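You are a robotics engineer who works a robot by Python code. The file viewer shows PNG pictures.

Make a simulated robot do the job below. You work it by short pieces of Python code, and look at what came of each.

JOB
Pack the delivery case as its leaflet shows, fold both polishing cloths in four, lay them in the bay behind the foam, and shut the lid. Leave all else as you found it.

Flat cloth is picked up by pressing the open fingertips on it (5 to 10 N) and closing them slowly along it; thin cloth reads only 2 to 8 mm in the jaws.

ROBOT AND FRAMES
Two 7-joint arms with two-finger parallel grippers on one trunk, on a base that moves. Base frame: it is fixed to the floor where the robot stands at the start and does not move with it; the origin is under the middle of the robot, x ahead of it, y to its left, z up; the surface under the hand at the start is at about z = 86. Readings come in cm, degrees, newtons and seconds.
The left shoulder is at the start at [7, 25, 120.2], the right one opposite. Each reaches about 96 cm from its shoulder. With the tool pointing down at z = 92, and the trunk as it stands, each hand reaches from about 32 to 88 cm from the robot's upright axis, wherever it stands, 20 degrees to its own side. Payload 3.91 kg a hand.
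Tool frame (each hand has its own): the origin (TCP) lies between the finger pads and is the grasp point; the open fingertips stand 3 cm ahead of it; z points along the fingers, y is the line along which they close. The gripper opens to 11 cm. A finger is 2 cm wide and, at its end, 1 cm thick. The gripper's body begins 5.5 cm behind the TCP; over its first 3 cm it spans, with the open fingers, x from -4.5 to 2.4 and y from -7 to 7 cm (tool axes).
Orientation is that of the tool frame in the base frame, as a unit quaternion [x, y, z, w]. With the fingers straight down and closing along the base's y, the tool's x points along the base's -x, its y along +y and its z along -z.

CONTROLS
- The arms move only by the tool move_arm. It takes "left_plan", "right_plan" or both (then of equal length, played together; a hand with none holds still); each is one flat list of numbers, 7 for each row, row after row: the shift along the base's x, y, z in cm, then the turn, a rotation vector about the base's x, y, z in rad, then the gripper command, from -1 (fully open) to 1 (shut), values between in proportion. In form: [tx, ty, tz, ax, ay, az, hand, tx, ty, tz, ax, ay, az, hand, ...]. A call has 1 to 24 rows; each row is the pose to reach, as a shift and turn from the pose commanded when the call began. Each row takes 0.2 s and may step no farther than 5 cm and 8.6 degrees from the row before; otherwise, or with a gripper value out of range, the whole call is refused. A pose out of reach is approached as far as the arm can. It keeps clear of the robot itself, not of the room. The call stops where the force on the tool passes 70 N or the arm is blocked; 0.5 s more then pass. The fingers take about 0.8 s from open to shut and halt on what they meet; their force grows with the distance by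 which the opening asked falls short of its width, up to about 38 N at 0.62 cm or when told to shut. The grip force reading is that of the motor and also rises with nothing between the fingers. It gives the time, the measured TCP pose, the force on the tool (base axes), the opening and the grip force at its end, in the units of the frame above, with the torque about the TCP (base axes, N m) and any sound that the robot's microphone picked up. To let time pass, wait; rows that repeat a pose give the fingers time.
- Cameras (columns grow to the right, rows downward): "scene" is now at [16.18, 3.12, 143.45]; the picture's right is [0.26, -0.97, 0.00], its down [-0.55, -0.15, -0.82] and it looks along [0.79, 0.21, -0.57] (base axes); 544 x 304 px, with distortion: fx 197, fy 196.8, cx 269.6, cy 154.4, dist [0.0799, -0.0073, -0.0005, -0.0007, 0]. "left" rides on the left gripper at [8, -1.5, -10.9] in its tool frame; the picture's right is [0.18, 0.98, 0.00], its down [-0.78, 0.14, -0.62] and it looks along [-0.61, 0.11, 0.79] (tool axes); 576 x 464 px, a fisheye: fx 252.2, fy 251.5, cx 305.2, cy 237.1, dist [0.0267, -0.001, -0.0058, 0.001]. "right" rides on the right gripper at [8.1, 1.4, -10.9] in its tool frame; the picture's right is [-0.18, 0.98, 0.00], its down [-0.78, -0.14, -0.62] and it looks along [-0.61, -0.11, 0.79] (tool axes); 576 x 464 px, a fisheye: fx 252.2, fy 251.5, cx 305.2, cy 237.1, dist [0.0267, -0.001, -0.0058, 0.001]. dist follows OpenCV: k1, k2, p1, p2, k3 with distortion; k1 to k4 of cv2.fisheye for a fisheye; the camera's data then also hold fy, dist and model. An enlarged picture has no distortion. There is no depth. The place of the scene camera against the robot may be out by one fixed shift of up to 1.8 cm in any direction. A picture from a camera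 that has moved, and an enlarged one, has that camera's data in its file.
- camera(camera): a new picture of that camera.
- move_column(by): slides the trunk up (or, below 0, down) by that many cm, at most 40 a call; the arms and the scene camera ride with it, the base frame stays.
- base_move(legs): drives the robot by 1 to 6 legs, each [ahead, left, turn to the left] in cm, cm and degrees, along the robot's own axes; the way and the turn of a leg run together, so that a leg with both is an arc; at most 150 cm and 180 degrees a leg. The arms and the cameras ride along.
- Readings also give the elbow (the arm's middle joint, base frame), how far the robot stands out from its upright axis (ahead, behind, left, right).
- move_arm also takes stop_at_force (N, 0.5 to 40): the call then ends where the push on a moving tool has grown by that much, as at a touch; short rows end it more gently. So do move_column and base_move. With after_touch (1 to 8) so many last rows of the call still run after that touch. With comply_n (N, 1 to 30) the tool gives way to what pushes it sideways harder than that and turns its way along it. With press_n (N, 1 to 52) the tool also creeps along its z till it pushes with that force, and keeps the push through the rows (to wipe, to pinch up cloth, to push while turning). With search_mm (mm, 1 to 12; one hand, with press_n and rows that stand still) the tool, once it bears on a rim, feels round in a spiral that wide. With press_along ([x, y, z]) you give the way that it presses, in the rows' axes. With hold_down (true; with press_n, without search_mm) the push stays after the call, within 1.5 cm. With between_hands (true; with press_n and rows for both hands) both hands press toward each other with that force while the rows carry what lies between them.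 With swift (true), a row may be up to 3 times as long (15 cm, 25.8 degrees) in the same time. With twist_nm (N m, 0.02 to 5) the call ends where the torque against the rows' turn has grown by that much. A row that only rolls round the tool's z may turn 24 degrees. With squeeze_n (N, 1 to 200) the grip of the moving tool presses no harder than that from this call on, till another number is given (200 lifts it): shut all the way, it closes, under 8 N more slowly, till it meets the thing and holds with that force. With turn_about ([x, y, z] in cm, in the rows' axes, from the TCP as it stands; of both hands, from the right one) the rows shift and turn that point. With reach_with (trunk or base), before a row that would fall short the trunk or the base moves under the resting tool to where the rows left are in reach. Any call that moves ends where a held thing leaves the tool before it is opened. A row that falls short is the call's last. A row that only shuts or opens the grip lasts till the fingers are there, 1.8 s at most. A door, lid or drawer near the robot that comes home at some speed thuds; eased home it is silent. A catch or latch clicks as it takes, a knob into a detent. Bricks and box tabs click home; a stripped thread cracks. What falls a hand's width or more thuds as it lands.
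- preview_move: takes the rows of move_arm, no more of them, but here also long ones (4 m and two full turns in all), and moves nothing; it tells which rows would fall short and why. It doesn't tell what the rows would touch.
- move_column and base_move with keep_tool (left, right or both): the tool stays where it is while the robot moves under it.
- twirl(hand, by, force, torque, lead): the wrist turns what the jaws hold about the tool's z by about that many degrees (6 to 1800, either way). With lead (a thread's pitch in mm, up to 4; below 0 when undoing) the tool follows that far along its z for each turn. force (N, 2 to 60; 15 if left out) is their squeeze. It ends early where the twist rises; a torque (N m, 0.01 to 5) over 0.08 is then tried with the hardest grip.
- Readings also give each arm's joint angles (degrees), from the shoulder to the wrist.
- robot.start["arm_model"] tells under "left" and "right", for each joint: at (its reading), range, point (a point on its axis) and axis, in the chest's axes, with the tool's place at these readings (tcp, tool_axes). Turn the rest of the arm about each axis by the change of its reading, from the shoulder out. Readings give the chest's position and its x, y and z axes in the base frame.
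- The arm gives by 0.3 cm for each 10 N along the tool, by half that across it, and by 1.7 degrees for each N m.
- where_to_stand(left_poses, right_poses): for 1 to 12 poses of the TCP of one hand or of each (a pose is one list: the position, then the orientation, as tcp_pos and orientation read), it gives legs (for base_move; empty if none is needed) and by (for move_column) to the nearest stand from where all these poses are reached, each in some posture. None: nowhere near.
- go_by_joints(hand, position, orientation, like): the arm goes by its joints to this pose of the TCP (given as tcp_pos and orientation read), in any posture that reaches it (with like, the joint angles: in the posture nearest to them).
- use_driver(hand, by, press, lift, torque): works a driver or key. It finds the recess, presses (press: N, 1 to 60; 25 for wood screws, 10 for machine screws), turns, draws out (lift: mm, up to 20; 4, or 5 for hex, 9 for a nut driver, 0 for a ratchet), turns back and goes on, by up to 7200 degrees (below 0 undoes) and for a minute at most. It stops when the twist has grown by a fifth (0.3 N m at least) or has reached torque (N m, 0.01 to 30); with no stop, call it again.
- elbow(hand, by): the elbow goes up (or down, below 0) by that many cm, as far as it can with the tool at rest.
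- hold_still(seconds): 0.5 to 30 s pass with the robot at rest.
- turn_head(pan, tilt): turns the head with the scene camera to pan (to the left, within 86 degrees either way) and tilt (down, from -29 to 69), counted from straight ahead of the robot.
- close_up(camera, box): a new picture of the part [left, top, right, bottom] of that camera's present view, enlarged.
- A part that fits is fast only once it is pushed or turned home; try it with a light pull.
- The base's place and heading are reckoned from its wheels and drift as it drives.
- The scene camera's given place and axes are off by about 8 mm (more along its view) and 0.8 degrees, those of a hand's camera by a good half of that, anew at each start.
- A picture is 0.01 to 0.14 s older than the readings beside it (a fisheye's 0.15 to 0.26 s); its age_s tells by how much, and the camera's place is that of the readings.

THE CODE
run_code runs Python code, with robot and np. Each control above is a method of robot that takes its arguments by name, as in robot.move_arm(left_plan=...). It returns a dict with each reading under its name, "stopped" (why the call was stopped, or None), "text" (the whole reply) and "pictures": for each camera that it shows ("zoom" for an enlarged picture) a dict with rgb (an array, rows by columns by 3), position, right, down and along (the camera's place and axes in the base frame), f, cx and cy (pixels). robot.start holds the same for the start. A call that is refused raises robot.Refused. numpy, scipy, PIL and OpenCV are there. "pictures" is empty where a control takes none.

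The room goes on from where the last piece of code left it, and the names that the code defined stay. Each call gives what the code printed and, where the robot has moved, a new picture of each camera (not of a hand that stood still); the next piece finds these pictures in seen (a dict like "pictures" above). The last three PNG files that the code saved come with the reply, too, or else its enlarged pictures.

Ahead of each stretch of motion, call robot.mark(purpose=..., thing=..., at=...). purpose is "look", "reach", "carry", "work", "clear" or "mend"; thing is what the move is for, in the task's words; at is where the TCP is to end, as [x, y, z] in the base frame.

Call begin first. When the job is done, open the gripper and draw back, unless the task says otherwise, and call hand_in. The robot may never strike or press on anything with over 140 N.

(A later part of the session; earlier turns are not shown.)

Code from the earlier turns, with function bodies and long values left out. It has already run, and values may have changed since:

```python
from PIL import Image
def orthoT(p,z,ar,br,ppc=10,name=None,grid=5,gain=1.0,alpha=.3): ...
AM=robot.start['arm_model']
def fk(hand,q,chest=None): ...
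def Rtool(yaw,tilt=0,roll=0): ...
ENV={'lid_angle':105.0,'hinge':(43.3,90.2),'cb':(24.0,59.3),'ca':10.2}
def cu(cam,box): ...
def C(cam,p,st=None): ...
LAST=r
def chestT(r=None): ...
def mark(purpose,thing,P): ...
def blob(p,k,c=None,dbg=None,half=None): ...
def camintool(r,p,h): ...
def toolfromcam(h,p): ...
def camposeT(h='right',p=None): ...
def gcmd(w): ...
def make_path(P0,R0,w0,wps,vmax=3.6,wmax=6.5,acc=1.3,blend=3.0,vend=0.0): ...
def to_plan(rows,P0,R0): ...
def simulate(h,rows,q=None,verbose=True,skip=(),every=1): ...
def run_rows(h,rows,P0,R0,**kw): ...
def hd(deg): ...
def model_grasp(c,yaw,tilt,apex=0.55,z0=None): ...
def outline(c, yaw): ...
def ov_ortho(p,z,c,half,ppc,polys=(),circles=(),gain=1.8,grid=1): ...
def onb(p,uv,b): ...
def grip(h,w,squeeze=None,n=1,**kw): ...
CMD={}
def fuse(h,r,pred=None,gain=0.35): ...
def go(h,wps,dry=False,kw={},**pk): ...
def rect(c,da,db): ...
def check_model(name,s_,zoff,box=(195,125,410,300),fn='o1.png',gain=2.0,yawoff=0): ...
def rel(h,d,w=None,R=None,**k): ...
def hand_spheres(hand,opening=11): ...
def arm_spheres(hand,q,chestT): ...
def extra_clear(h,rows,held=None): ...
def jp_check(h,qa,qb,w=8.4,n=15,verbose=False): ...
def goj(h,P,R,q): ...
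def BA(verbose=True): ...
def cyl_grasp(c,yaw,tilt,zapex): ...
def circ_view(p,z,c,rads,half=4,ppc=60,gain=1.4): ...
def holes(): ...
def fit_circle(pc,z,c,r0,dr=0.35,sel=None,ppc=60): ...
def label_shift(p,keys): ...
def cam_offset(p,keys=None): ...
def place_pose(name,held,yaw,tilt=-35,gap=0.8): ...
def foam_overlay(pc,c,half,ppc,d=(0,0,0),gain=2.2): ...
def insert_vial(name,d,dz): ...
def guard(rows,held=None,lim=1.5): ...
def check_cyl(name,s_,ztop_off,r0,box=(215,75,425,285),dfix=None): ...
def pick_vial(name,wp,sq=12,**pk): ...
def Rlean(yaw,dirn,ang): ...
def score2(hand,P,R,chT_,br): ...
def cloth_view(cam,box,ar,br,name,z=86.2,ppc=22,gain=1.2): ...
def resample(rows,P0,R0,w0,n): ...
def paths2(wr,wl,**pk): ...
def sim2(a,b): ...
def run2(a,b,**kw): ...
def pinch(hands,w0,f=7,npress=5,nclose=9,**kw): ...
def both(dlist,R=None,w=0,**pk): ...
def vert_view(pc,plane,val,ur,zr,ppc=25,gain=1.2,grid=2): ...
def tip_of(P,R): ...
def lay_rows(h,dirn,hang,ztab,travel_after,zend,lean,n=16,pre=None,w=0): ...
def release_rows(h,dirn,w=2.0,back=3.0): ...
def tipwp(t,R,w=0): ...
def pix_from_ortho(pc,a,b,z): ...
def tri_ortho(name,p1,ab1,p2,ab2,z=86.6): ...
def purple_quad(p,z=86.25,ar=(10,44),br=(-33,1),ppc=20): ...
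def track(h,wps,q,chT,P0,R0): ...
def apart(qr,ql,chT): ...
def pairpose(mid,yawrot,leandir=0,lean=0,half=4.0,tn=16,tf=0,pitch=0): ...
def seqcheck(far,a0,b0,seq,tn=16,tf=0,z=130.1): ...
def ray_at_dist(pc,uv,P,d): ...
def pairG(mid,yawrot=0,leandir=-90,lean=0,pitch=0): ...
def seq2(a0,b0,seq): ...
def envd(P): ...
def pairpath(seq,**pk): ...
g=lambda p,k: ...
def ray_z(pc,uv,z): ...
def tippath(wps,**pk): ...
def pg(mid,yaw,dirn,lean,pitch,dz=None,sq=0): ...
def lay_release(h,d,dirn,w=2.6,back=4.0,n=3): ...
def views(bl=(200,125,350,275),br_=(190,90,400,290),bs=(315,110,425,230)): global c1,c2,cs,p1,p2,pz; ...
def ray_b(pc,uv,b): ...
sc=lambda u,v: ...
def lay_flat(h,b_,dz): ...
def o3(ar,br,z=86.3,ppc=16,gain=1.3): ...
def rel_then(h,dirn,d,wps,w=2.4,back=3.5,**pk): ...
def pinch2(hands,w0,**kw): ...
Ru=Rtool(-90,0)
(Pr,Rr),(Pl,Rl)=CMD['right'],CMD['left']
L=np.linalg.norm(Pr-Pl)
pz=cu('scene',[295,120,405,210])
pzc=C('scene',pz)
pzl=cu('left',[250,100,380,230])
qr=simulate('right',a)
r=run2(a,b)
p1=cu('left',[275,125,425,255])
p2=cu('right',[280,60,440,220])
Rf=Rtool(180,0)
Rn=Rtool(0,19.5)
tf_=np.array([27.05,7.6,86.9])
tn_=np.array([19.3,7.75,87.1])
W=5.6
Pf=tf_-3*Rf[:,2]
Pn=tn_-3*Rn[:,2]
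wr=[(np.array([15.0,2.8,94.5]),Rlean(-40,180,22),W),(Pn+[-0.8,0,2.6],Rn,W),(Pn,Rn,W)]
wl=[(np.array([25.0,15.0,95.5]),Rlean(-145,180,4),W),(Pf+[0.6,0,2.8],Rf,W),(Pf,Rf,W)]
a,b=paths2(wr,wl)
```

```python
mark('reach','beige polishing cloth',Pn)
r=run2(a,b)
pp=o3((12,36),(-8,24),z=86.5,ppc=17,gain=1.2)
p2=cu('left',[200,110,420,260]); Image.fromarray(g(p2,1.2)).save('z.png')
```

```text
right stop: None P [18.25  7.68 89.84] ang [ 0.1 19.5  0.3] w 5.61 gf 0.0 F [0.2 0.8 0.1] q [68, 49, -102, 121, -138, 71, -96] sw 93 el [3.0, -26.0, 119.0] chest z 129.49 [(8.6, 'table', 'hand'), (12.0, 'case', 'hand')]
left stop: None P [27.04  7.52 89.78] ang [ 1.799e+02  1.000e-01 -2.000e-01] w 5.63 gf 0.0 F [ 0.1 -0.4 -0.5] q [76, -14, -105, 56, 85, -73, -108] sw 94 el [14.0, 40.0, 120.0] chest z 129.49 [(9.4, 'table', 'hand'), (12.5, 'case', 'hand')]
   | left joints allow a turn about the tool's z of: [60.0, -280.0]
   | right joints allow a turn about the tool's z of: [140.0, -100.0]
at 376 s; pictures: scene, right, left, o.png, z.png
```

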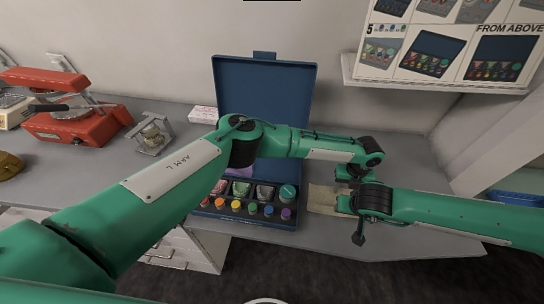

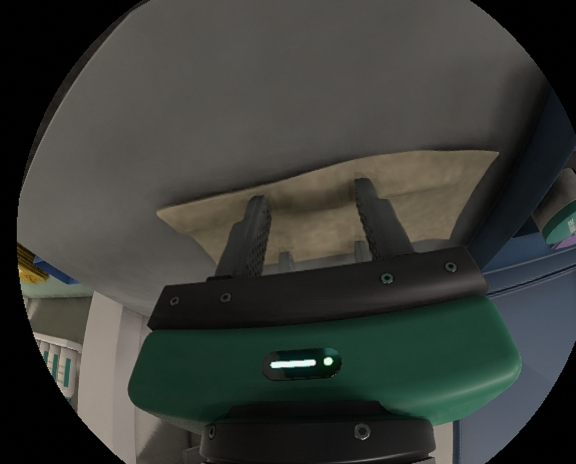

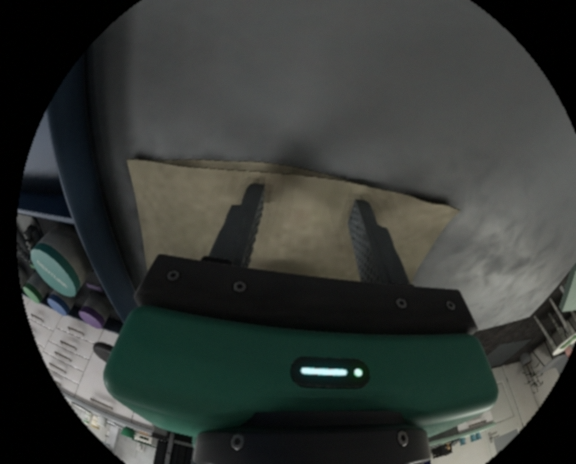

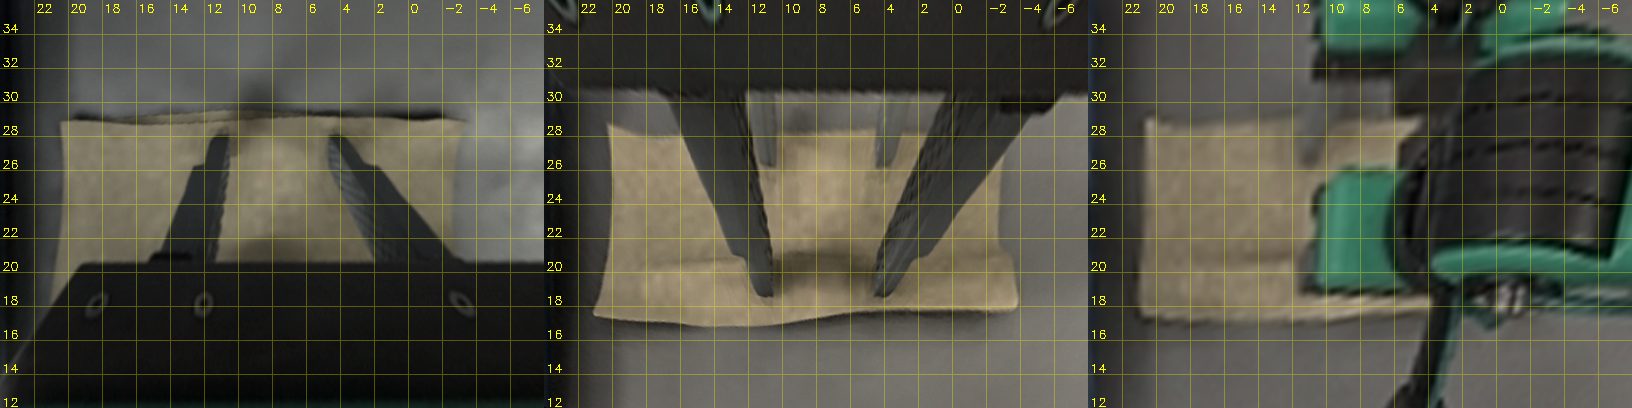

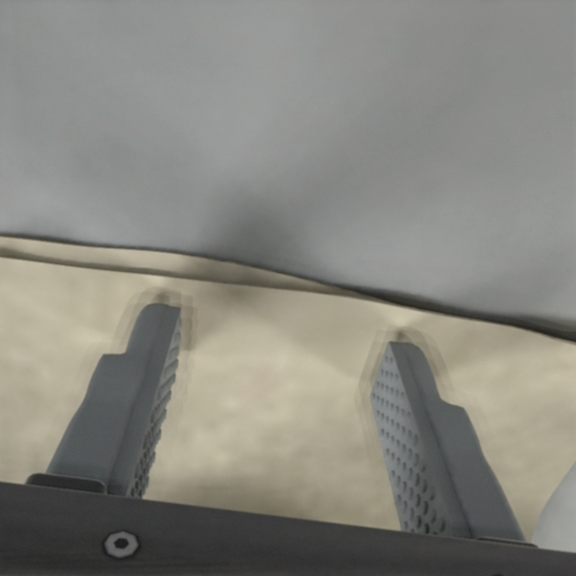

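```python
mark('work','beige polishing cloth',CMD['right'][0]-[0,0,0.5])
r=pinch2(('right','left'),W,f=7,npress=5,nclose=10,press_along=[0,0,-1])
p1=cu('right',[190,90,430,290]); p2=cu('left',[190,90,430,290])
Image.fromarray(np.hstack([g(p1,1.1),g(p2,1.1)])).save('z.png')
pp=o3((12,36),(-8,24),z=86.5,ppc=17,gain=1.2)
```

```text
right stop: stopped in row 14 (right hand): the held thing left the tool; the commanded pose is now the measured one P [18.42  7.74 89.42] ang [ 0.1 19.7  0.2] w 0.56 gf 2.2 F [ 0.9 -0.3  1.5] q [68, 49, -102, 121, -139, 71, -96] sw 93 el [2.0, -27.0, 119.0] chest z 129.47 [(8.1, 'table', 'hand'), (11.8, 'case', 'hand')]
left stop: stopped in row 14 (right hand): the held thing left the tool; the commanded pose is now the measured one P [26.9   7.51 89.21] ang [ 1.798e+02  0.000e+00 -1.000e-01] w 1.16 gf 11.7 F [-1.2 -0.   1.4] q [76, -14, -105, 55, 85, -73, -108] sw 94 el [14.0, 41.0, 120.0] chest z 129.47 [(9.0, 'table', 'hand'), (12.2, 'case', 'hand')]
   | left joints allow a turn about the tool's z of: [60.0, -280.0]
   | right joints allow a turn about the tool's z of: [140.0, -100.0]
   | stopped in row 14 (right hand): the held thing left the tool; the commanded pose is now the measured one
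right stop: None P [18.41  7.76 89.41] ang [-0.  19.8  0.4] w 0.36 gf 38.0 F [1.5 0.4 3. ] q [68, 49, -102, 121, -139, 71, -96] sw 93 el [2.0, -27.0, 119.0] chest z 129.42 [(8.0, 'table', 'hand'), (11.7, 'case', 'hand')]
left stop: None P [26.92  7.52 89.4 ] ang [ 1.798e+02  1.000e-01 -2.000e-01] w 0.84 gf 27.2 F [-1.   0.2  5. ] q [76, -14, -105, 55, 85, -73, -108] sw 94 el [14.0, 40.0, 119.0] chest z 129.42 [(9.0, 'table', 'hand'), (12.2, 'case', 'hand')]
   | left joints allow a turn about the tool's z of: [60.0, -280.0]
   | right joints allow a turn about the tool's z of: [140.0, -100.0]
at 382 s; pictures: scene, right, left, z.png, o.png
```

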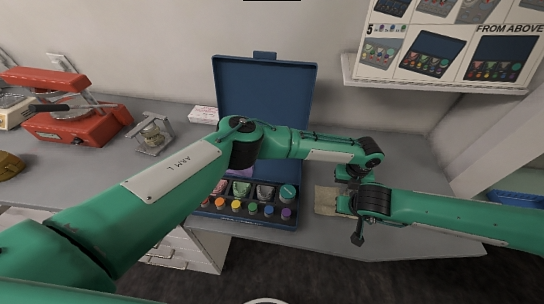

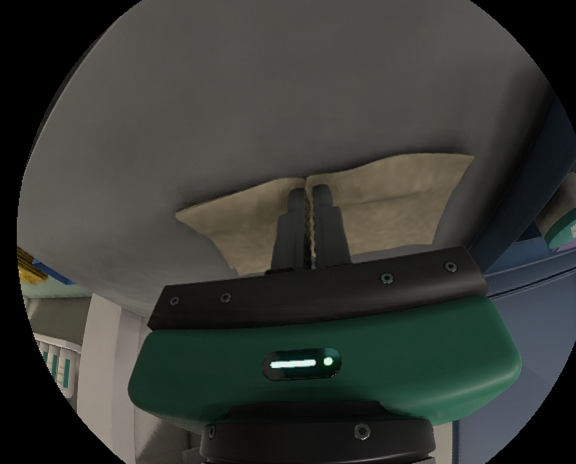

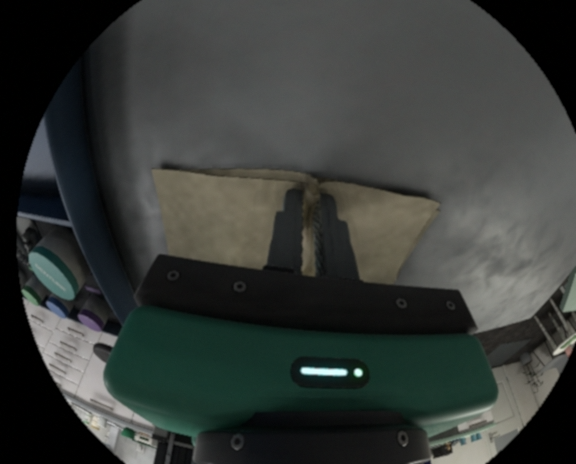

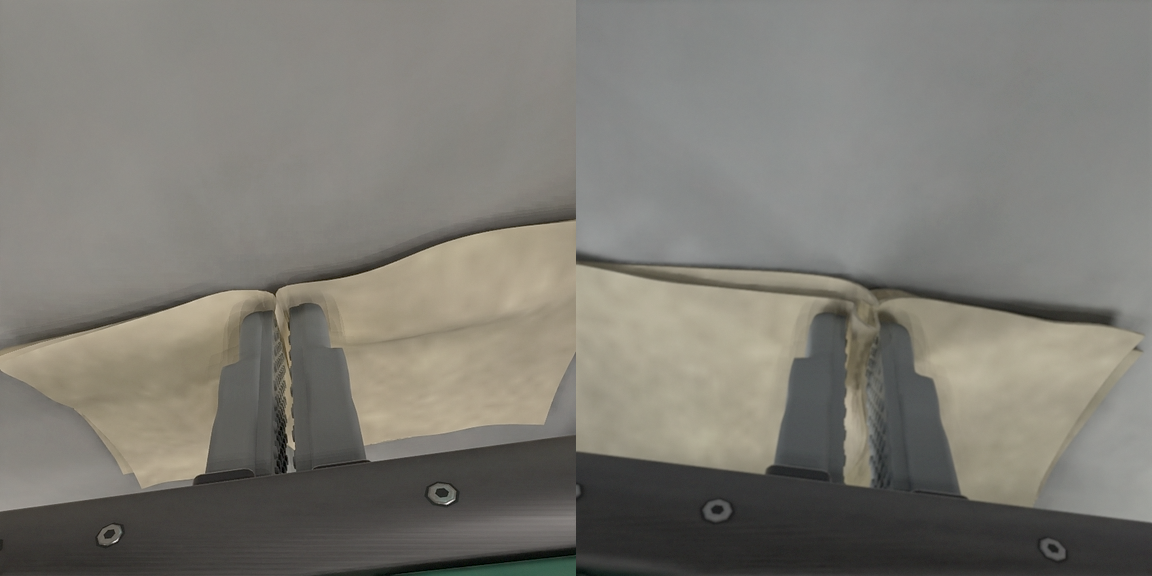

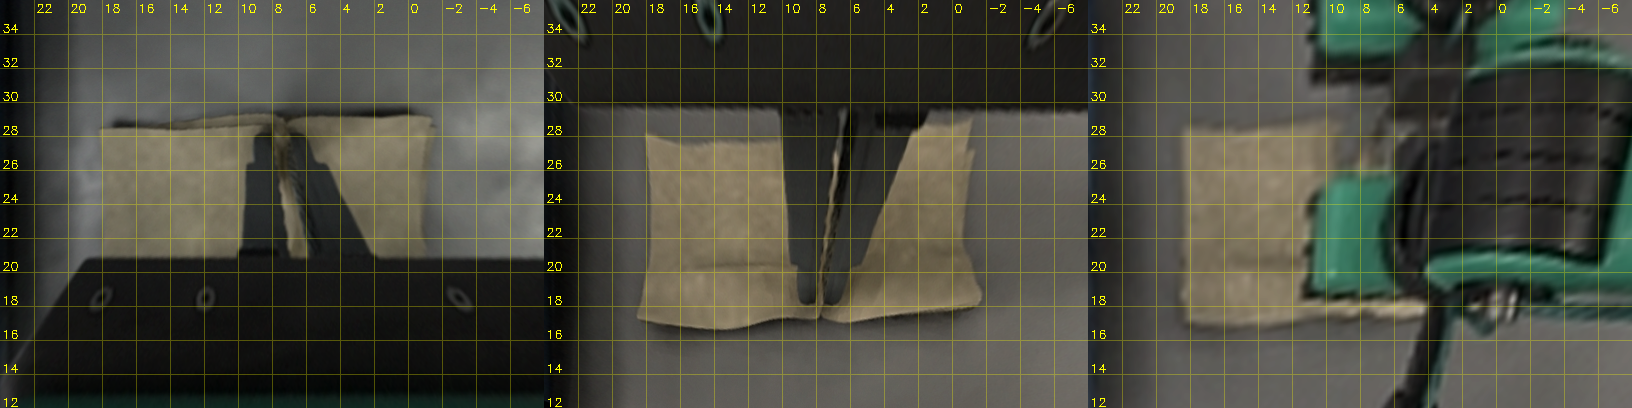

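```python
m0=(tip_of(*CMD['right'])+tip_of(*CMD['left']))/2; PAIR={h:(CMD[h][0]-m0,CMD[h][1]) for h in CMD}; print(m0,tip_of(*CMD['right']),tip_of(*CMD['left']))
seqA=[((m0[0],m0[1],92.0),0,90,0,0),((24.5,9.0,98.3),0,90,6,2),((29.5,15.5,98.3),0,90,20,7),((33.0,17.8,97.7),0,90,24,9)]
a,b=pairpath(seqA,vmax=2.0,wmax=5,acc=0.7,blend=3)
sim2(a,b); extra_clear('right',a,held=0.4); extra_clear('left',b,held=0.9); print(len(a))
```

```text
[23.23961915  7.63951644 86.47582267] [19.44443969  7.76513873 86.51112595] [27.03479861  7.51389415 86.44051939]
sim 16 rows; end q [82, 21, -103, 105, -132, 98, -98] limit margin 17 [(8.4, 'table', 'hand', 0), (11.0, 'case', 'hand', 15), (16.6, 'lid', 'hand', 15), (18.8, 'shelf', 'hand', 15)]
sim 16 rows; end q [81, 13, -93, 77, 84, -58, -114] limit margin 9 [(3.0, 'lid', 'hand', 15), (5.6, 'shelf', 'hand', 9), (9.4, 'table', 'hand', 0), (12.3, 'case', 'hand', 0)]
  hands apart (2.1, 0) elbows [ 15. -10. 123.] [ 16.  59. 123.]
   every row is in reach
  fingers/things [(0.8, 'f:table', 0), (8.4, 'f:case', 15), (10.5, 'Vjar', 15), (12.5, 'V0', 15), (14.7, 'f:lid', 15)]
  fingers/things [(0.9, 'f:table', 0), (8.1, 'f:lid', 15), (9.1, 'f:case', 15), (13.6, 'Vjar', 0), (15.1, 'f:shelf', 15)]
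16
at 382 s; pictures: scene
```

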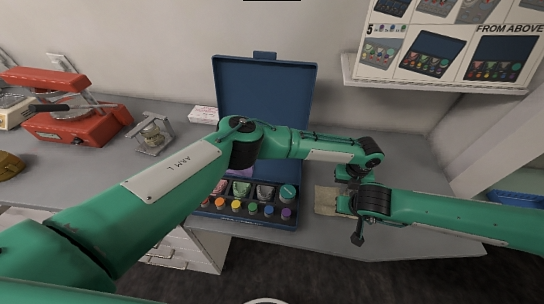

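```python
mark('carry','beige polishing cloth',(28,39,91))
r=run2(a,b)
pz=cu('scene',[295,135,375,205]); Image.fromarray(g(pz,1.1)).resize((1088,614),Image.LANCZOS).save('s.png')
p1=cu('right',[240,60,430,250]); p2=cu('left',[190,100,360,270])
Image.fromarray(np.hstack([g(p1,1.15),g(p2,1.15)])).save('z.png')
```

```text
right stop: None P [27.82 18.79 99.58] ang [  0.2  28.9 -23.8] w 0.37 gf 37.9 F [ 0.6 -0.6  0.4] q [81, 21, -102, 106, -133, 98, -98] sw 94 el [14.0, -11.0, 124.0] chest z 129.57 [(11.2, 'case', 'hand'), (15.4, 'table', 'hand')]
left stop: None P [ 36.39  19.21 100.7 ] ang [179.7  -9.1  23.8] w 0.66 gf 19.5 F [-1.6 -0.3 -0.7] q [80, 13, -93, 78, 84, -58, -114] sw 89 el [16.0, 60.0, 123.0] chest z 129.57 [(3.3, 'lid', 'hand'), (9.6, 'shelf', 'hand')]
   | left joints allow a turn about the tool's z of: [50.0, -160.0]
   | right joints allow a turn about the tool's z of: [140.0, -90.0]
at 386 s; pictures: scene, right, left, s.png, z.png
```

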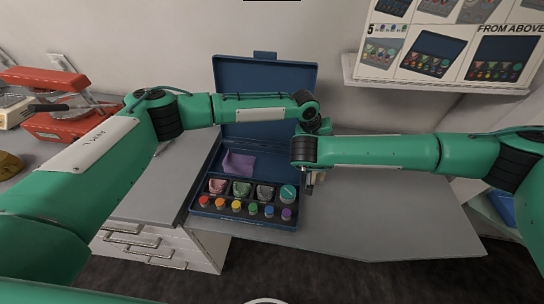

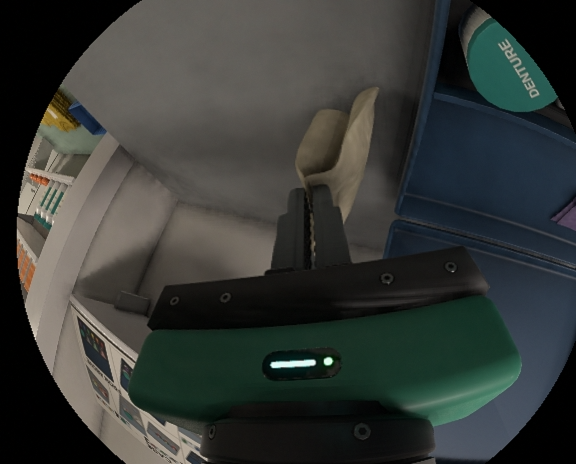

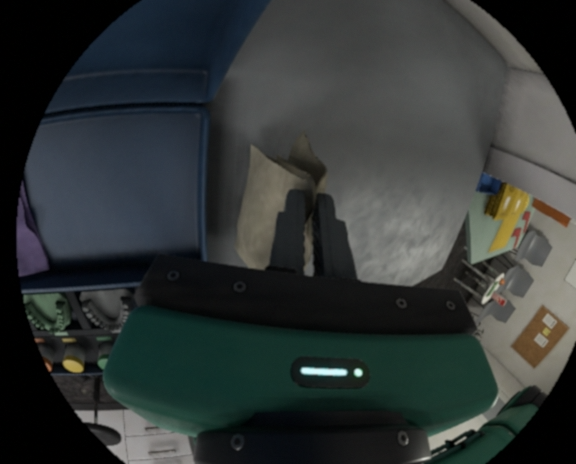

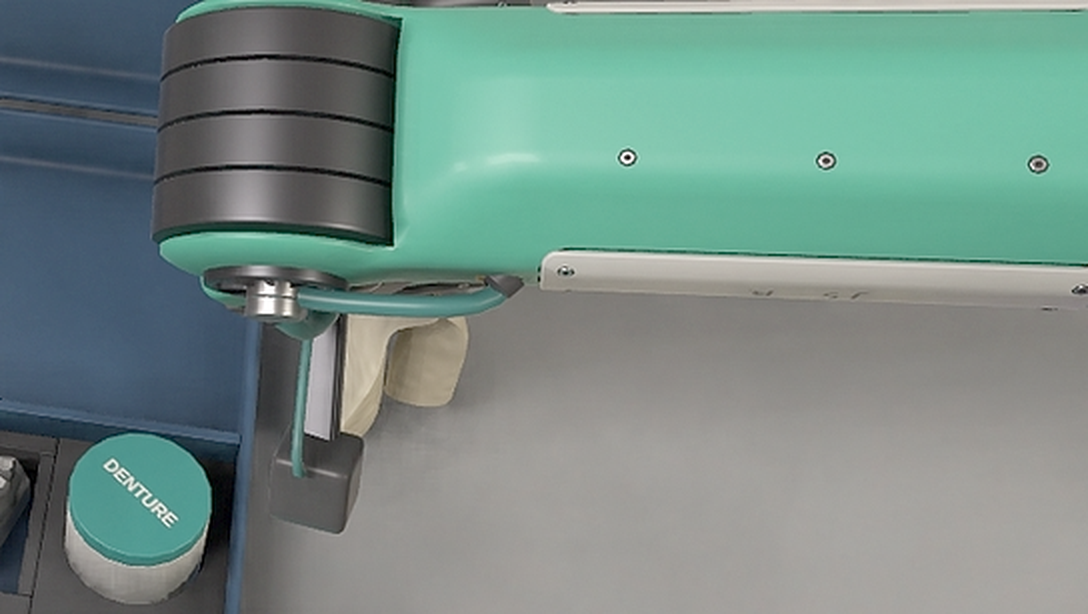

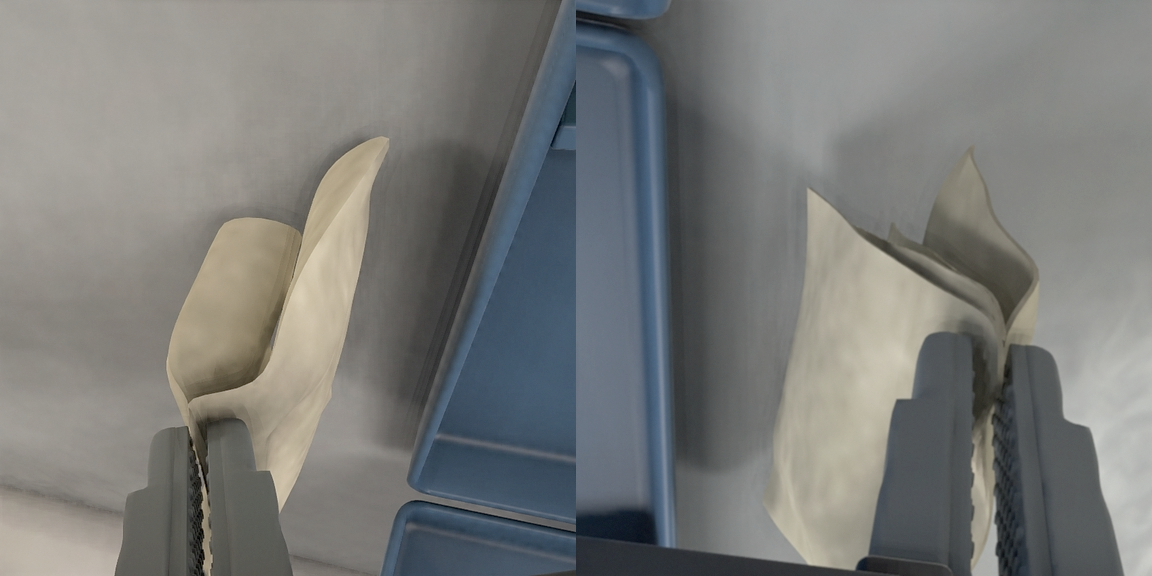

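```python
c1=C('right',p1); c2=C('left',p2); cs=C('scene',pz)
tn=tip_of(*CMD['right']); tf=tip_of(*CMD['left']); print(tn,tf)
for d in (10.3,11.2): print(d,'lead crease',np.round(ray_at_dist(c1,(389,139),tn,d),1),'lead far',np.round(ray_at_dist(c2,(808-576,187),tf,d),1))
for d in (8.3,9.2): print(d,'trail crease',np.round(ray_at_dist(c1,(228,220),tn,d),1),np.round(ray_at_dist(c1,(300,235),tn,d),1),'outer far',np.round(ray_at_dist(c2,(972-576,147),tf,d),1),'inner far',np.round(ray_at_dist(c2,(892-576,222),tf,d),1))
p4=cu('left',[240,125,340,215]); Image.fromarray(g(p4,1.2)).save('z.png')
```

```text
[29.25860056 17.68352203 97.14369169] [36.80084447 17.95255013 98.17986307]
10.3 lead crease [27.1 20.3 87.4] lead far [39.  19.6 88.2]
11.2 lead crease [27.8 20.2 86.3] lead far [38.8 19.3 87.3]
8.3 trail crease [28.8 15.9 89. ] [29.2 18.2 88.9] outer far [41.  15.9 91.3] inner far [38.6 17.5 90.1]
9.2 trail crease [29.5 15.6 88.2] [30. 18. 88.] outer far [40.9 15.4 90.3] inner far [38.4 17.2 89.2]
at 386 s; pictures: z.png
```

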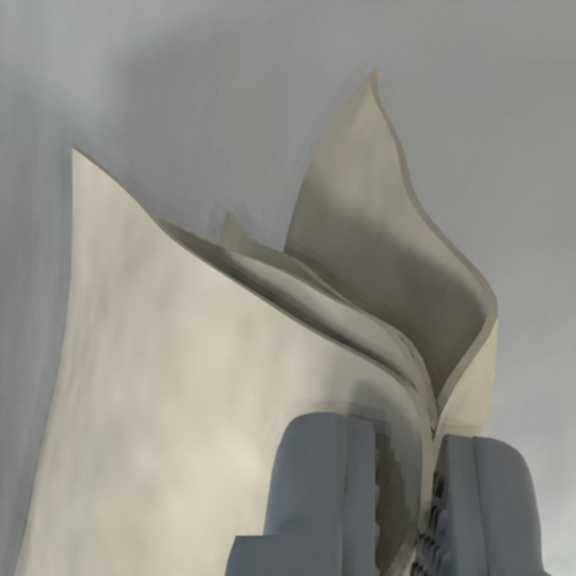

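```python
seqB=[((32.5,25.5,97.0),0,90,28,8),((32.5,31.0,94.6),-1,90,30,8),((32.5,35.3,91.4),-2,90,31,8),((32.5,37.2,90.3),-3,90,31,8)]
a,b=pairpath(seqB,vmax=1.5,acc=0.6,blend=2)
qr=simulate('right',a); ql=simulate('left',b); extra_clear('right',a,held=0.4); extra_clear('left',b,held=0.7)
assert qr[1]>-19
mark('carry','beige polishing cloth',(28,40,91))
r=run2(a,b)
pz=cu('scene',[235,135,315,195]); Image.fromarray(g(pz,1.2)).resize((1088,614),Image.LANCZOS).save('s.png')
p1=cu('right',[200,80,380,260]); p2=cu('left',[250,100,420,270])
Image.fromarray(np.hstack([g(p1,1.3),g(p2,1.3)])).save('z.png')
```

```text
sim 17 rows; end q [72, -12, -106, 69, -133, 101, -98] limit margin 11 [(2.6, 'case', 'hand', 16), (6.8, 'table', 'hand', 16), (14.0, 'ltable', 'hand', 16), (14.5, 'lid', 'hand', 16)]
sim 17 rows; end q [70, 37, -89, 84, 93, -49, -140] limit margin 32 [(2.9, 'lid', 'hand', 0), (7.1, 'case', 'hand', 16), (9.0, 'table', 'hand', 16), (10.1, 'shelf', 'hand', 0)]
  fingers/things [(1.6, 'f:case', 16), (3.0, 'f:table', 16), (3.7, 'V3', 16), (4.8, 'V2', 15), (5.5, 'V4', 16)]
  fingers/things [(3.5, 'f:case', 16), (4.3, 'f:table', 16), (5.0, 'f:lid', 16), (12.7, 'Vjar', 10), (15.3, 'f:shelf', 0)]
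right stop: None P [27.42 38.53 92.  ] ang [ -3.   29.2 -30.5] w 0.37 gf 38.2 F [0.8 0.1 0.7] q [76, -12, -109, 70, -129, 99, -96] sw 95 el [14.0, 13.0, 119.0] chest z 129.38 [(2.8, 'case', 'hand'), (7.0, 'table', 'hand')]
left stop: None P [35.84 38.75 93.41] ang [176.5  -9.9  31. ] w 0.66 gf 19.9 F [-0.8 -0.5 -0.6] q [70, 37, -90, 85, 92, -49, -139] sw 88 el [8.0, 75.0, 118.0] chest z 129.38 [(3.7, 'lid', 'hand'), (7.4, 'case', 'hand')]
   | left joints allow a turn about the tool's z of: [30.0, -150.0]
   | right joints allow a turn about the tool's z of: [140.0, -80.0]
at 391 s; pictures: scene, right, left, s.png, z.png
```

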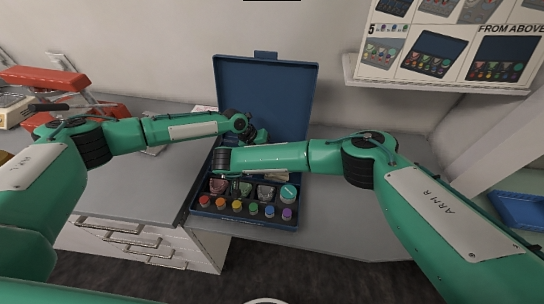

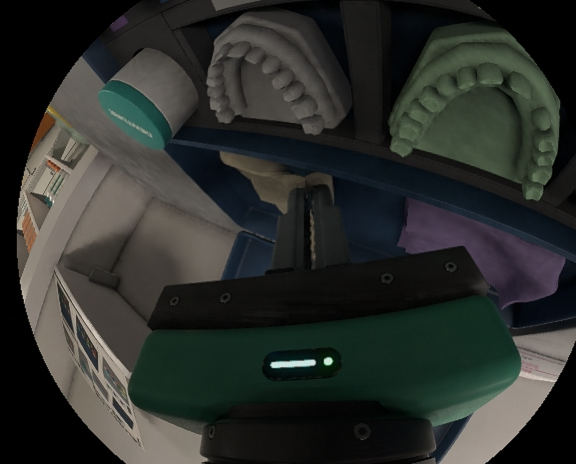

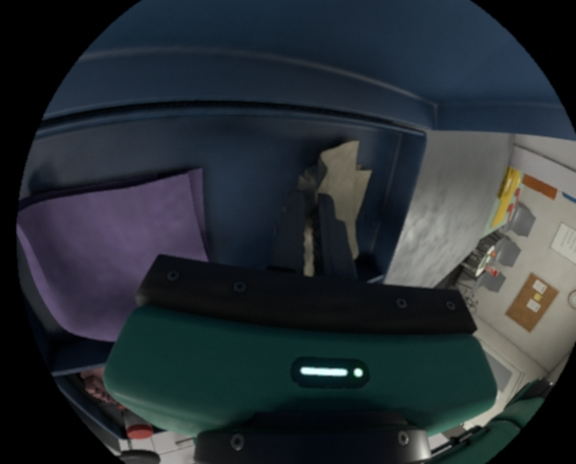

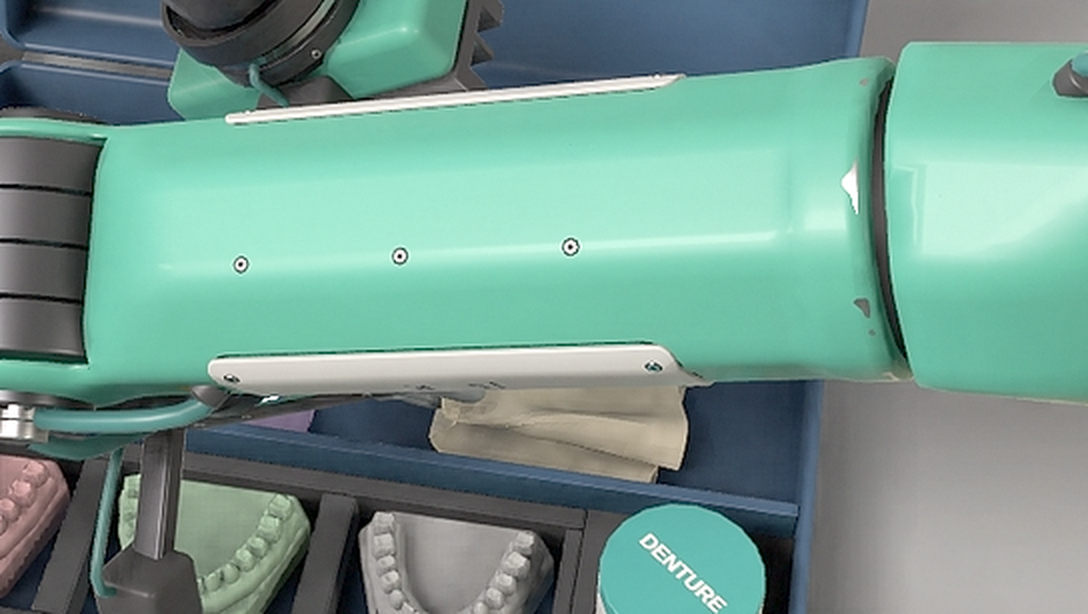

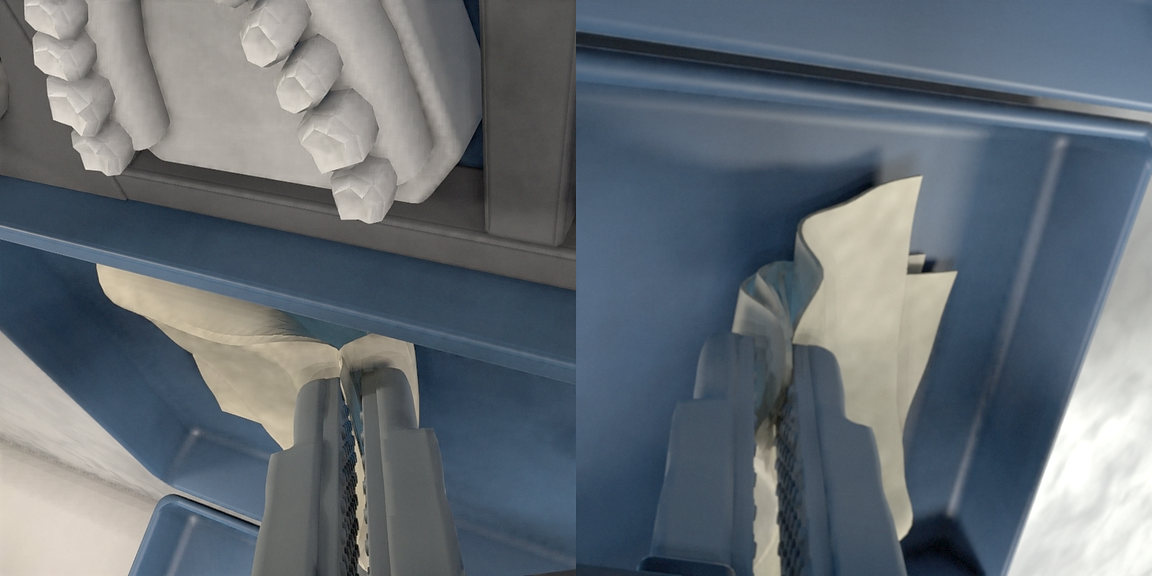

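```python
c1=C('right',p1); c2=C('left',p2); cs=C('scene',pz)
tn=tip_of(*CMD['right']); tf=tip_of(*CMD['left']); print(tn,tf)
for n,uv,z in (('outer top far',(922,176),87.8),('inner top far',(958,271),87.6),('bottom far',(924,255),87.2)): print(n,np.round(ray_z(c2,(uv[0]-576,uv[1]),z),1))
for n,uv,z in (('top near',(679,469),88.3),('bottom near',(655,482),87.3),('belly',(431,440),88)): print(n,np.round(ray_z(cs,(uv[0]/2,uv[1]/2),z),1))
pl=C('left',robot.camera(camera='left')['pictures']['left'])
Image.fromarray(orthoT(pl,87.4,(24,44),(22,60),ppc=26,grid=2,gain=2.2)).save('o.png')
```

```text
[28.79416687 37.21423807 89.7062841 ] [36.26769096 37.19546545 90.87837124]
outer top far [40.2 30.8 87.8]
inner top far [37.5 28.2 87.6]
bottom far [37.9 29.4 87.2]
top near [27.1 28.7 88.3]
bottom near [27.1 29.5 87.3]
belly [27. 38. 88.]
at 391 s; pictures: o.png
```

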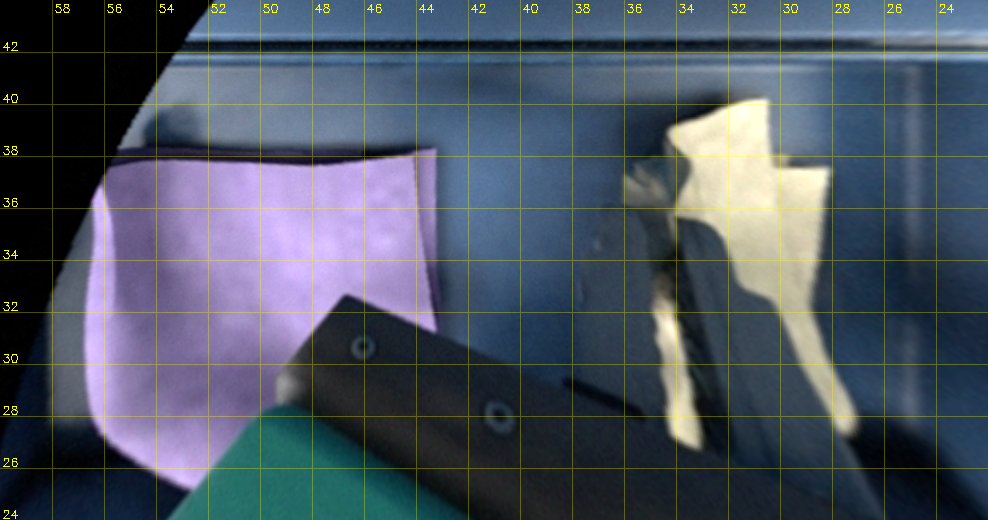

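```python
w1=pg((32.5,39.0,88.45),-3,90,31,7,dz=0.3,sq=0.0)
a,b=tippath([w1],vmax=1.0,acc=0.6)
def with_release(h,rows,dirn,w=2.6,back=4.0):
    old=CMD[h]; CMD[h]=rows[-1][:2]; rr=release_rows(h,dirn,w=w,back=back); CMD[h]=old; return rows+rr
a=with_release('right',a,90); b=with_release('left',b,90)
qr=simulate('right',a); ql=simulate('left',b); extra_clear('right',a,held=0.4); extra_clear('left',b,held=0.7); print(apart(qr,ql,chestT()),len(a),len(b))
```

```text
sim 11 rows; end q [75, -18, -108, 65, -127, 101, -97] limit margin 5 [(1.3, 'case', 'hand', 4), (5.5, 'table', 'hand', 4), (11.5, 'ltable', 'hand', 10), (14.0, 'lid', 'hand', 3)]
sim 11 rows; end q [71, 41, -88, 85, 96, -51, -144] limit margin 27 [(2.4, 'lid', 'hand', 4), (5.3, 'case', 'hand', 4), (6.7, 'table', 'hand', 4), (11.9, 'ltable', 'hand', 4)]
  fingers/things [(0.7, 'f:case', 7), (1.5, 'f:table', 7), (2.5, 'V3', 4), (3.4, 'V4', 4), (4.8, 'V2', 7)]
  fingers/things [(1.2, 'f:case', 7), (2.0, 'f:table', 4), (4.8, 'f:lid', 1), (13.8, 'Vjar', 7), (14.9, 'f:ltable', 10)]
(2.2, 'hand', 'fore') 11 11
at 391 s; pictures: none, as the robot has not moved
```

```python
mark('carry','beige polishing cloth',a[4][0])
r=run2(a[:5],b[:5])
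mark('clear','beige polishing cloth',a[-1][0])
r=run2(a[5:],b[5:])
p1=cu('right',[180,90,380,270]); p2=cu('left',[250,100,420,270])
Image.fromarray(np.hstack([g(p1,1.3),g(p2,1.3)])).save('z.png')
pl=C('left',robot.camera(camera='left')['pictures']['left'])
Image.fromarray(orthoT(pl,87.6,(24,44),(22,60),ppc=26,grid=2,gain=1.5)).save('o.png')
```

```text
right stop: None P [27.37 40.53 90.52] ang [ -3.6  28.5 -30.7] w 0.37 gf 37.5 F [1.  0.4 1.1] q [74, -16, -110, 64, -128, 98, -97] sw 95 el [13.0, 15.0, 118.0] chest z 129.38 [(1.3, 'case', 'hand'), (5.5, 'table', 'hand')]
left stop: None P [35.87 40.49 91.17] ang [176.3  -9.1  31.2] w 0.66 gf 19.5 F [-1.2  0.4 -0.5] q [68, 37, -89, 83, 94, -49, -144] sw 88 el [7.0, 75.0, 117.0] chest z 129.38 [(2.8, 'lid', 'hand'), (5.6, 'case', 'hand')]
   | left joints allow a turn about the tool's z of: [20.0, -320.0]
   | right joints allow a turn about the tool's z of: [140.0, -80.0]
right stop: None P [25.71 42.41 93.6 ] ang [ -3.5  28.5 -30.8] w 2.55 gf 0.0 F [ 0.1 -1.2 -0.2] q [75, -17, -107, 66, -128, 102, -96] sw 93 el [13.0, 16.0, 119.0] chest z 129.43 [(4.4, 'case', 'hand'), (8.6, 'table', 'hand')]
left stop: None P [35.48 42.58 94.35] ang [176.4  -8.8  30.8] w 2.54 gf 0.0 F [ 0.8 -0.2 -0.4] q [71, 41, -89, 86, 96, -51, -143] sw 89 el [6.0, 77.0, 119.0] chest z 129.43 [(4.1, 'lid', 'hand'), (8.3, 'case', 'hand')]
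   | left joints allow a turn about the tool's z of: [20.0, -350.0]
   | right joints allow a turn about the tool's z of: [150.0, -80.0]
at 394 s; pictures: scene, right, left, z.png, o.png
```

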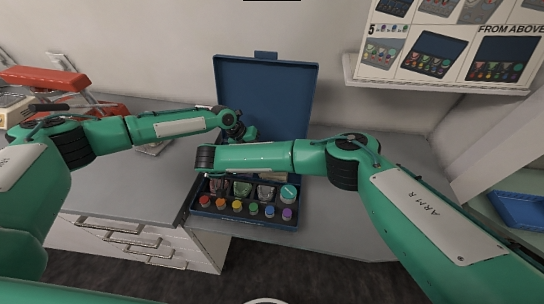

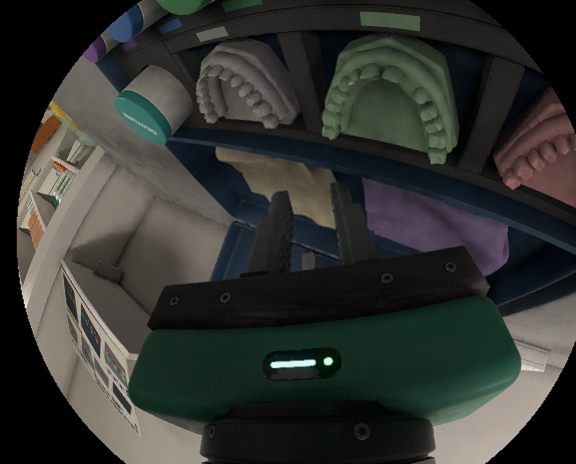

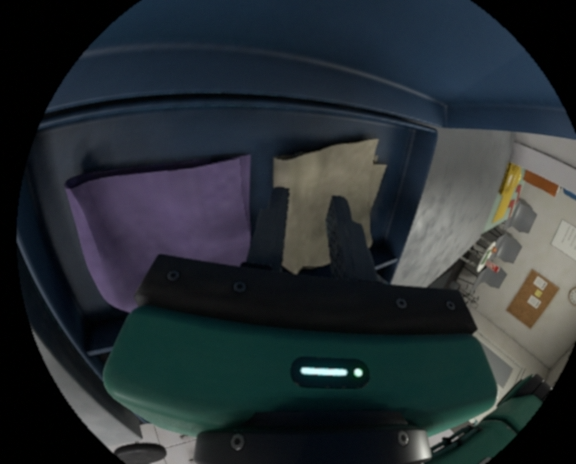

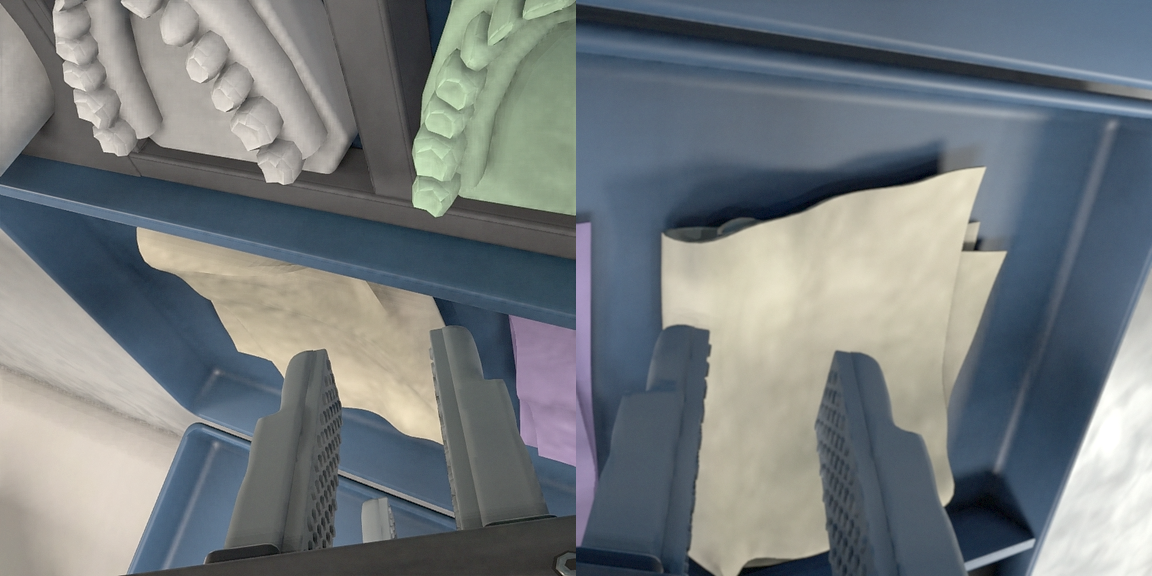

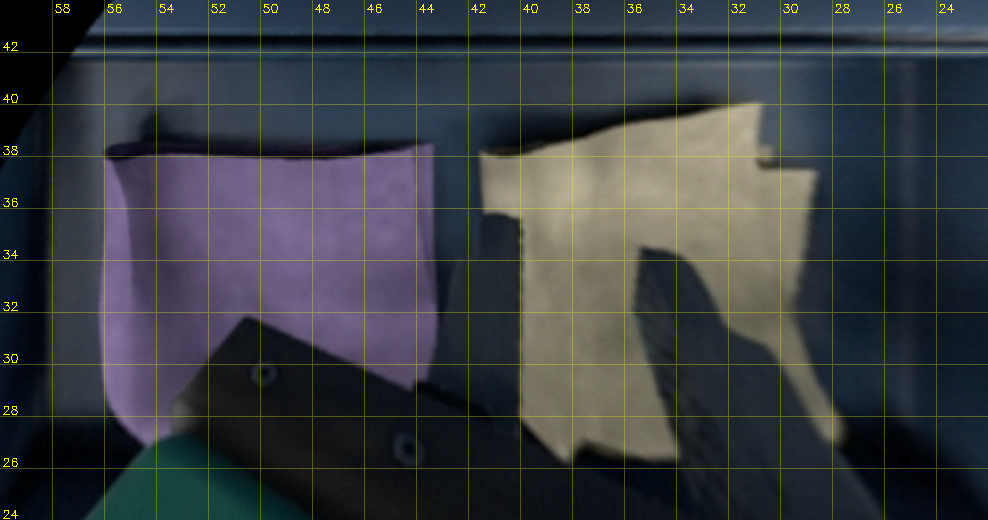

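```python
pz=cu('scene',[235,40,295,75]); Image.fromarray(g(pz,1.3)).resize((1088,614),Image.LANCZOS).save('s.png'); cs_tab=C('scene',pz)
HG=np.array([42.1,0,90.0])
def lidpt(ang,u,n,b):
    an=np.radians(ang); return HG+u*np.array([-np.cos(an),0,np.sin(an)])+n*np.array([np.sin(an),0,np.cos(an)])+[0,b,0]
def arc_check(h,Rfun,q0,P0,R0,chT,pre):
    q=q0; q,mm,e,w=track(h,pre,q,chT,P0,R0); print('  pre',np.round(q).astype(int).tolist(),mm,e,w[:2]); cur=pre[-1][:2]; rg=np.array(AM[h]['range']); old=ENV['lid_angle']
    for ang in (105,90,70,50,30,15,0):
        R=Rfun(ang); P=lidpt(ang,34.3,2.1,41.9)-2.0*R[:,2]; ENV['lid_angle']=ang
        q,mm,e,w=track(h,[(P,R,0)],q,chT,*cur); cur=(P,R)
        print('  ',ang,np.round(P).tolist(),np.round(q).astype(int).tolist(),'m',mm,'e',e,[x for x in w if x[1]!='lid'][:2],'el',np.round(fk(h,q,chT)[2][3]).tolist())
    ENV['lid_angle']=old
q0=np.array(LAST['left_joint angles'])
print('camera on top'); Rf_=lambda an:Rtool(180,-np.interp(an,[0,105],[25,55]))
arc_check('left',Rf_,q0,*CMD['left'],chestT(),[(np.array([32,44,108.]),Rtool(180,-25),0),(np.array([42,42,128.]),Rf_(105),0)])
print('camera low'); Rf_=lambda an:Rtool(0,np.interp(an,[0,105],[25,55]))
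arc_check('left',Rf_,q0,*CMD['left'],chestT(),[(np.array([30,46,106.]),Rlean(-120,120,20),0),(np.array([34,44,118.]),Rlean(-55,160,35),0),(np.array([42,42,128.]),Rf_(105),0)])
```

```text
camera on top
  pre [101, 37, -91, 102, 49, -73, -108] 30 0.0 [(4.2, 'lid', 'hand'), (8.8, 'case', 'hand')]
   105 [51.0, 42.0, 124.0] [97, 30, -92, 84, 47, -62, -114] m 43 e 0.0 [(16.3, 'wall', 'hand'), (21.2, 'shelf', 'hand')] el [12.0, 71.0, 133.0]
   90 [43.0, 42.0, 126.0] [100, 36, -91, 100, 52, -72, -110] m 43 e 0.0 [(16.9, 'wall', 'hand'), (21.2, 'shelf', 'hand')] el [10.0, 74.0, 135.0]
   70 [31.0, 42.0, 124.0] [102, 42, -90, 119, 57, -83, -101] m 25 e 0.0 [(22.2, 'shelf', 'hand'), (24.6, 'wall', 'hand')] el [7.0, 78.0, 136.0]
   50 [20.0, 42.0, 119.0] [100, 44, -92, 135, 59, -89, -89] m 9 e 0.0 [(18.9, 'self', 'hand'), (27.6, 'shelf', 'hand')] el [7.0, 79.0, 134.0]
   30 [12.0, 42.0, 111.0] [91, 43, -97, 143, 54, -93, -79] m 1 e 0.92 [(13.5, 'self', 'hand'), (23.1, 'case', 'hand')] el [8.0, 78.0, 130.0]
   15 [9.0, 42.0, 103.0] [79, 41, -102, 143, 43, -93, -76] m 1 e 1.44 [(11.3, 'self', 'hand'), (16.2, 'case', 'hand')] el [8.0, 77.0, 123.0]
   0 [7.0, 42.0, 94.0] [69, 42, -109, 140, 30, -88, -75] m 1 e 1.19 [(9.9, 'case', 'hand'), (9.9, 'self', 'hand')] el [6.0, 78.0, 118.0]
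camera low
  pre [90, 36, -76, 102, 43, -80, 65] 30 0.0 [(4.0, 'lid', 'hand'), (8.5, 'case', 'hand')]
   105 [51.0, 42.0, 124.0] [88, 29, -78, 84, 41, -68, 59] m 36 e 0.0 [(15.9, 'wall', 'hand'), (21.2, 'shelf', 'hand')] el [13.0, 70.0, 128.0]
   90 [43.0, 42.0, 126.0] [89, 35, -77, 100, 46, -79, 64] m 36 e 0.0 [(16.6, 'wall', 'hand'), (21.2, 'shelf', 'hand')] el [11.0, 74.0, 129.0]
   70 [31.0, 42.0, 124.0] [89, 41, -76, 119, 52, -91, 73] m 24 e 0.0 [(21.9, 'shelf', 'hand'), (24.9, 'wall', 'hand')] el [9.0, 77.0, 130.0]
   50 [20.0, 42.0, 119.0] [86, 43, -77, 135, 55, -98, 85] m 9 e 0.0 [(18.9, 'self', 'hand'), (26.7, 'shelf', 'hand')] el [7.0, 78.0, 128.0]
   30 [12.0, 42.0, 111.0] [77, 43, -83, 143, 51, -101, 95] m 1 e 0.92 [(12.7, 'self', 'hand'), (24.1, 'case', 'hand')] el [7.0, 78.0, 123.0]
   15 [9.0, 42.0, 103.0] [68, 42, -91, 143, 40, -99, 98] m 1 e 1.44 [(11.3, 'self', 'hand'), (16.5, 'case', 'hand')] el [6.0, 78.0, 118.0]
   0 [7.0, 42.0, 94.0] [59, 44, -99, 140, 27, -92, 98] m 1 e 1.19 [(9.9, 'case', 'hand'), (9.9, 'self', 'hand')] el [3.0, 79.0, 114.0]
at 394 s; pictures: s.png
```

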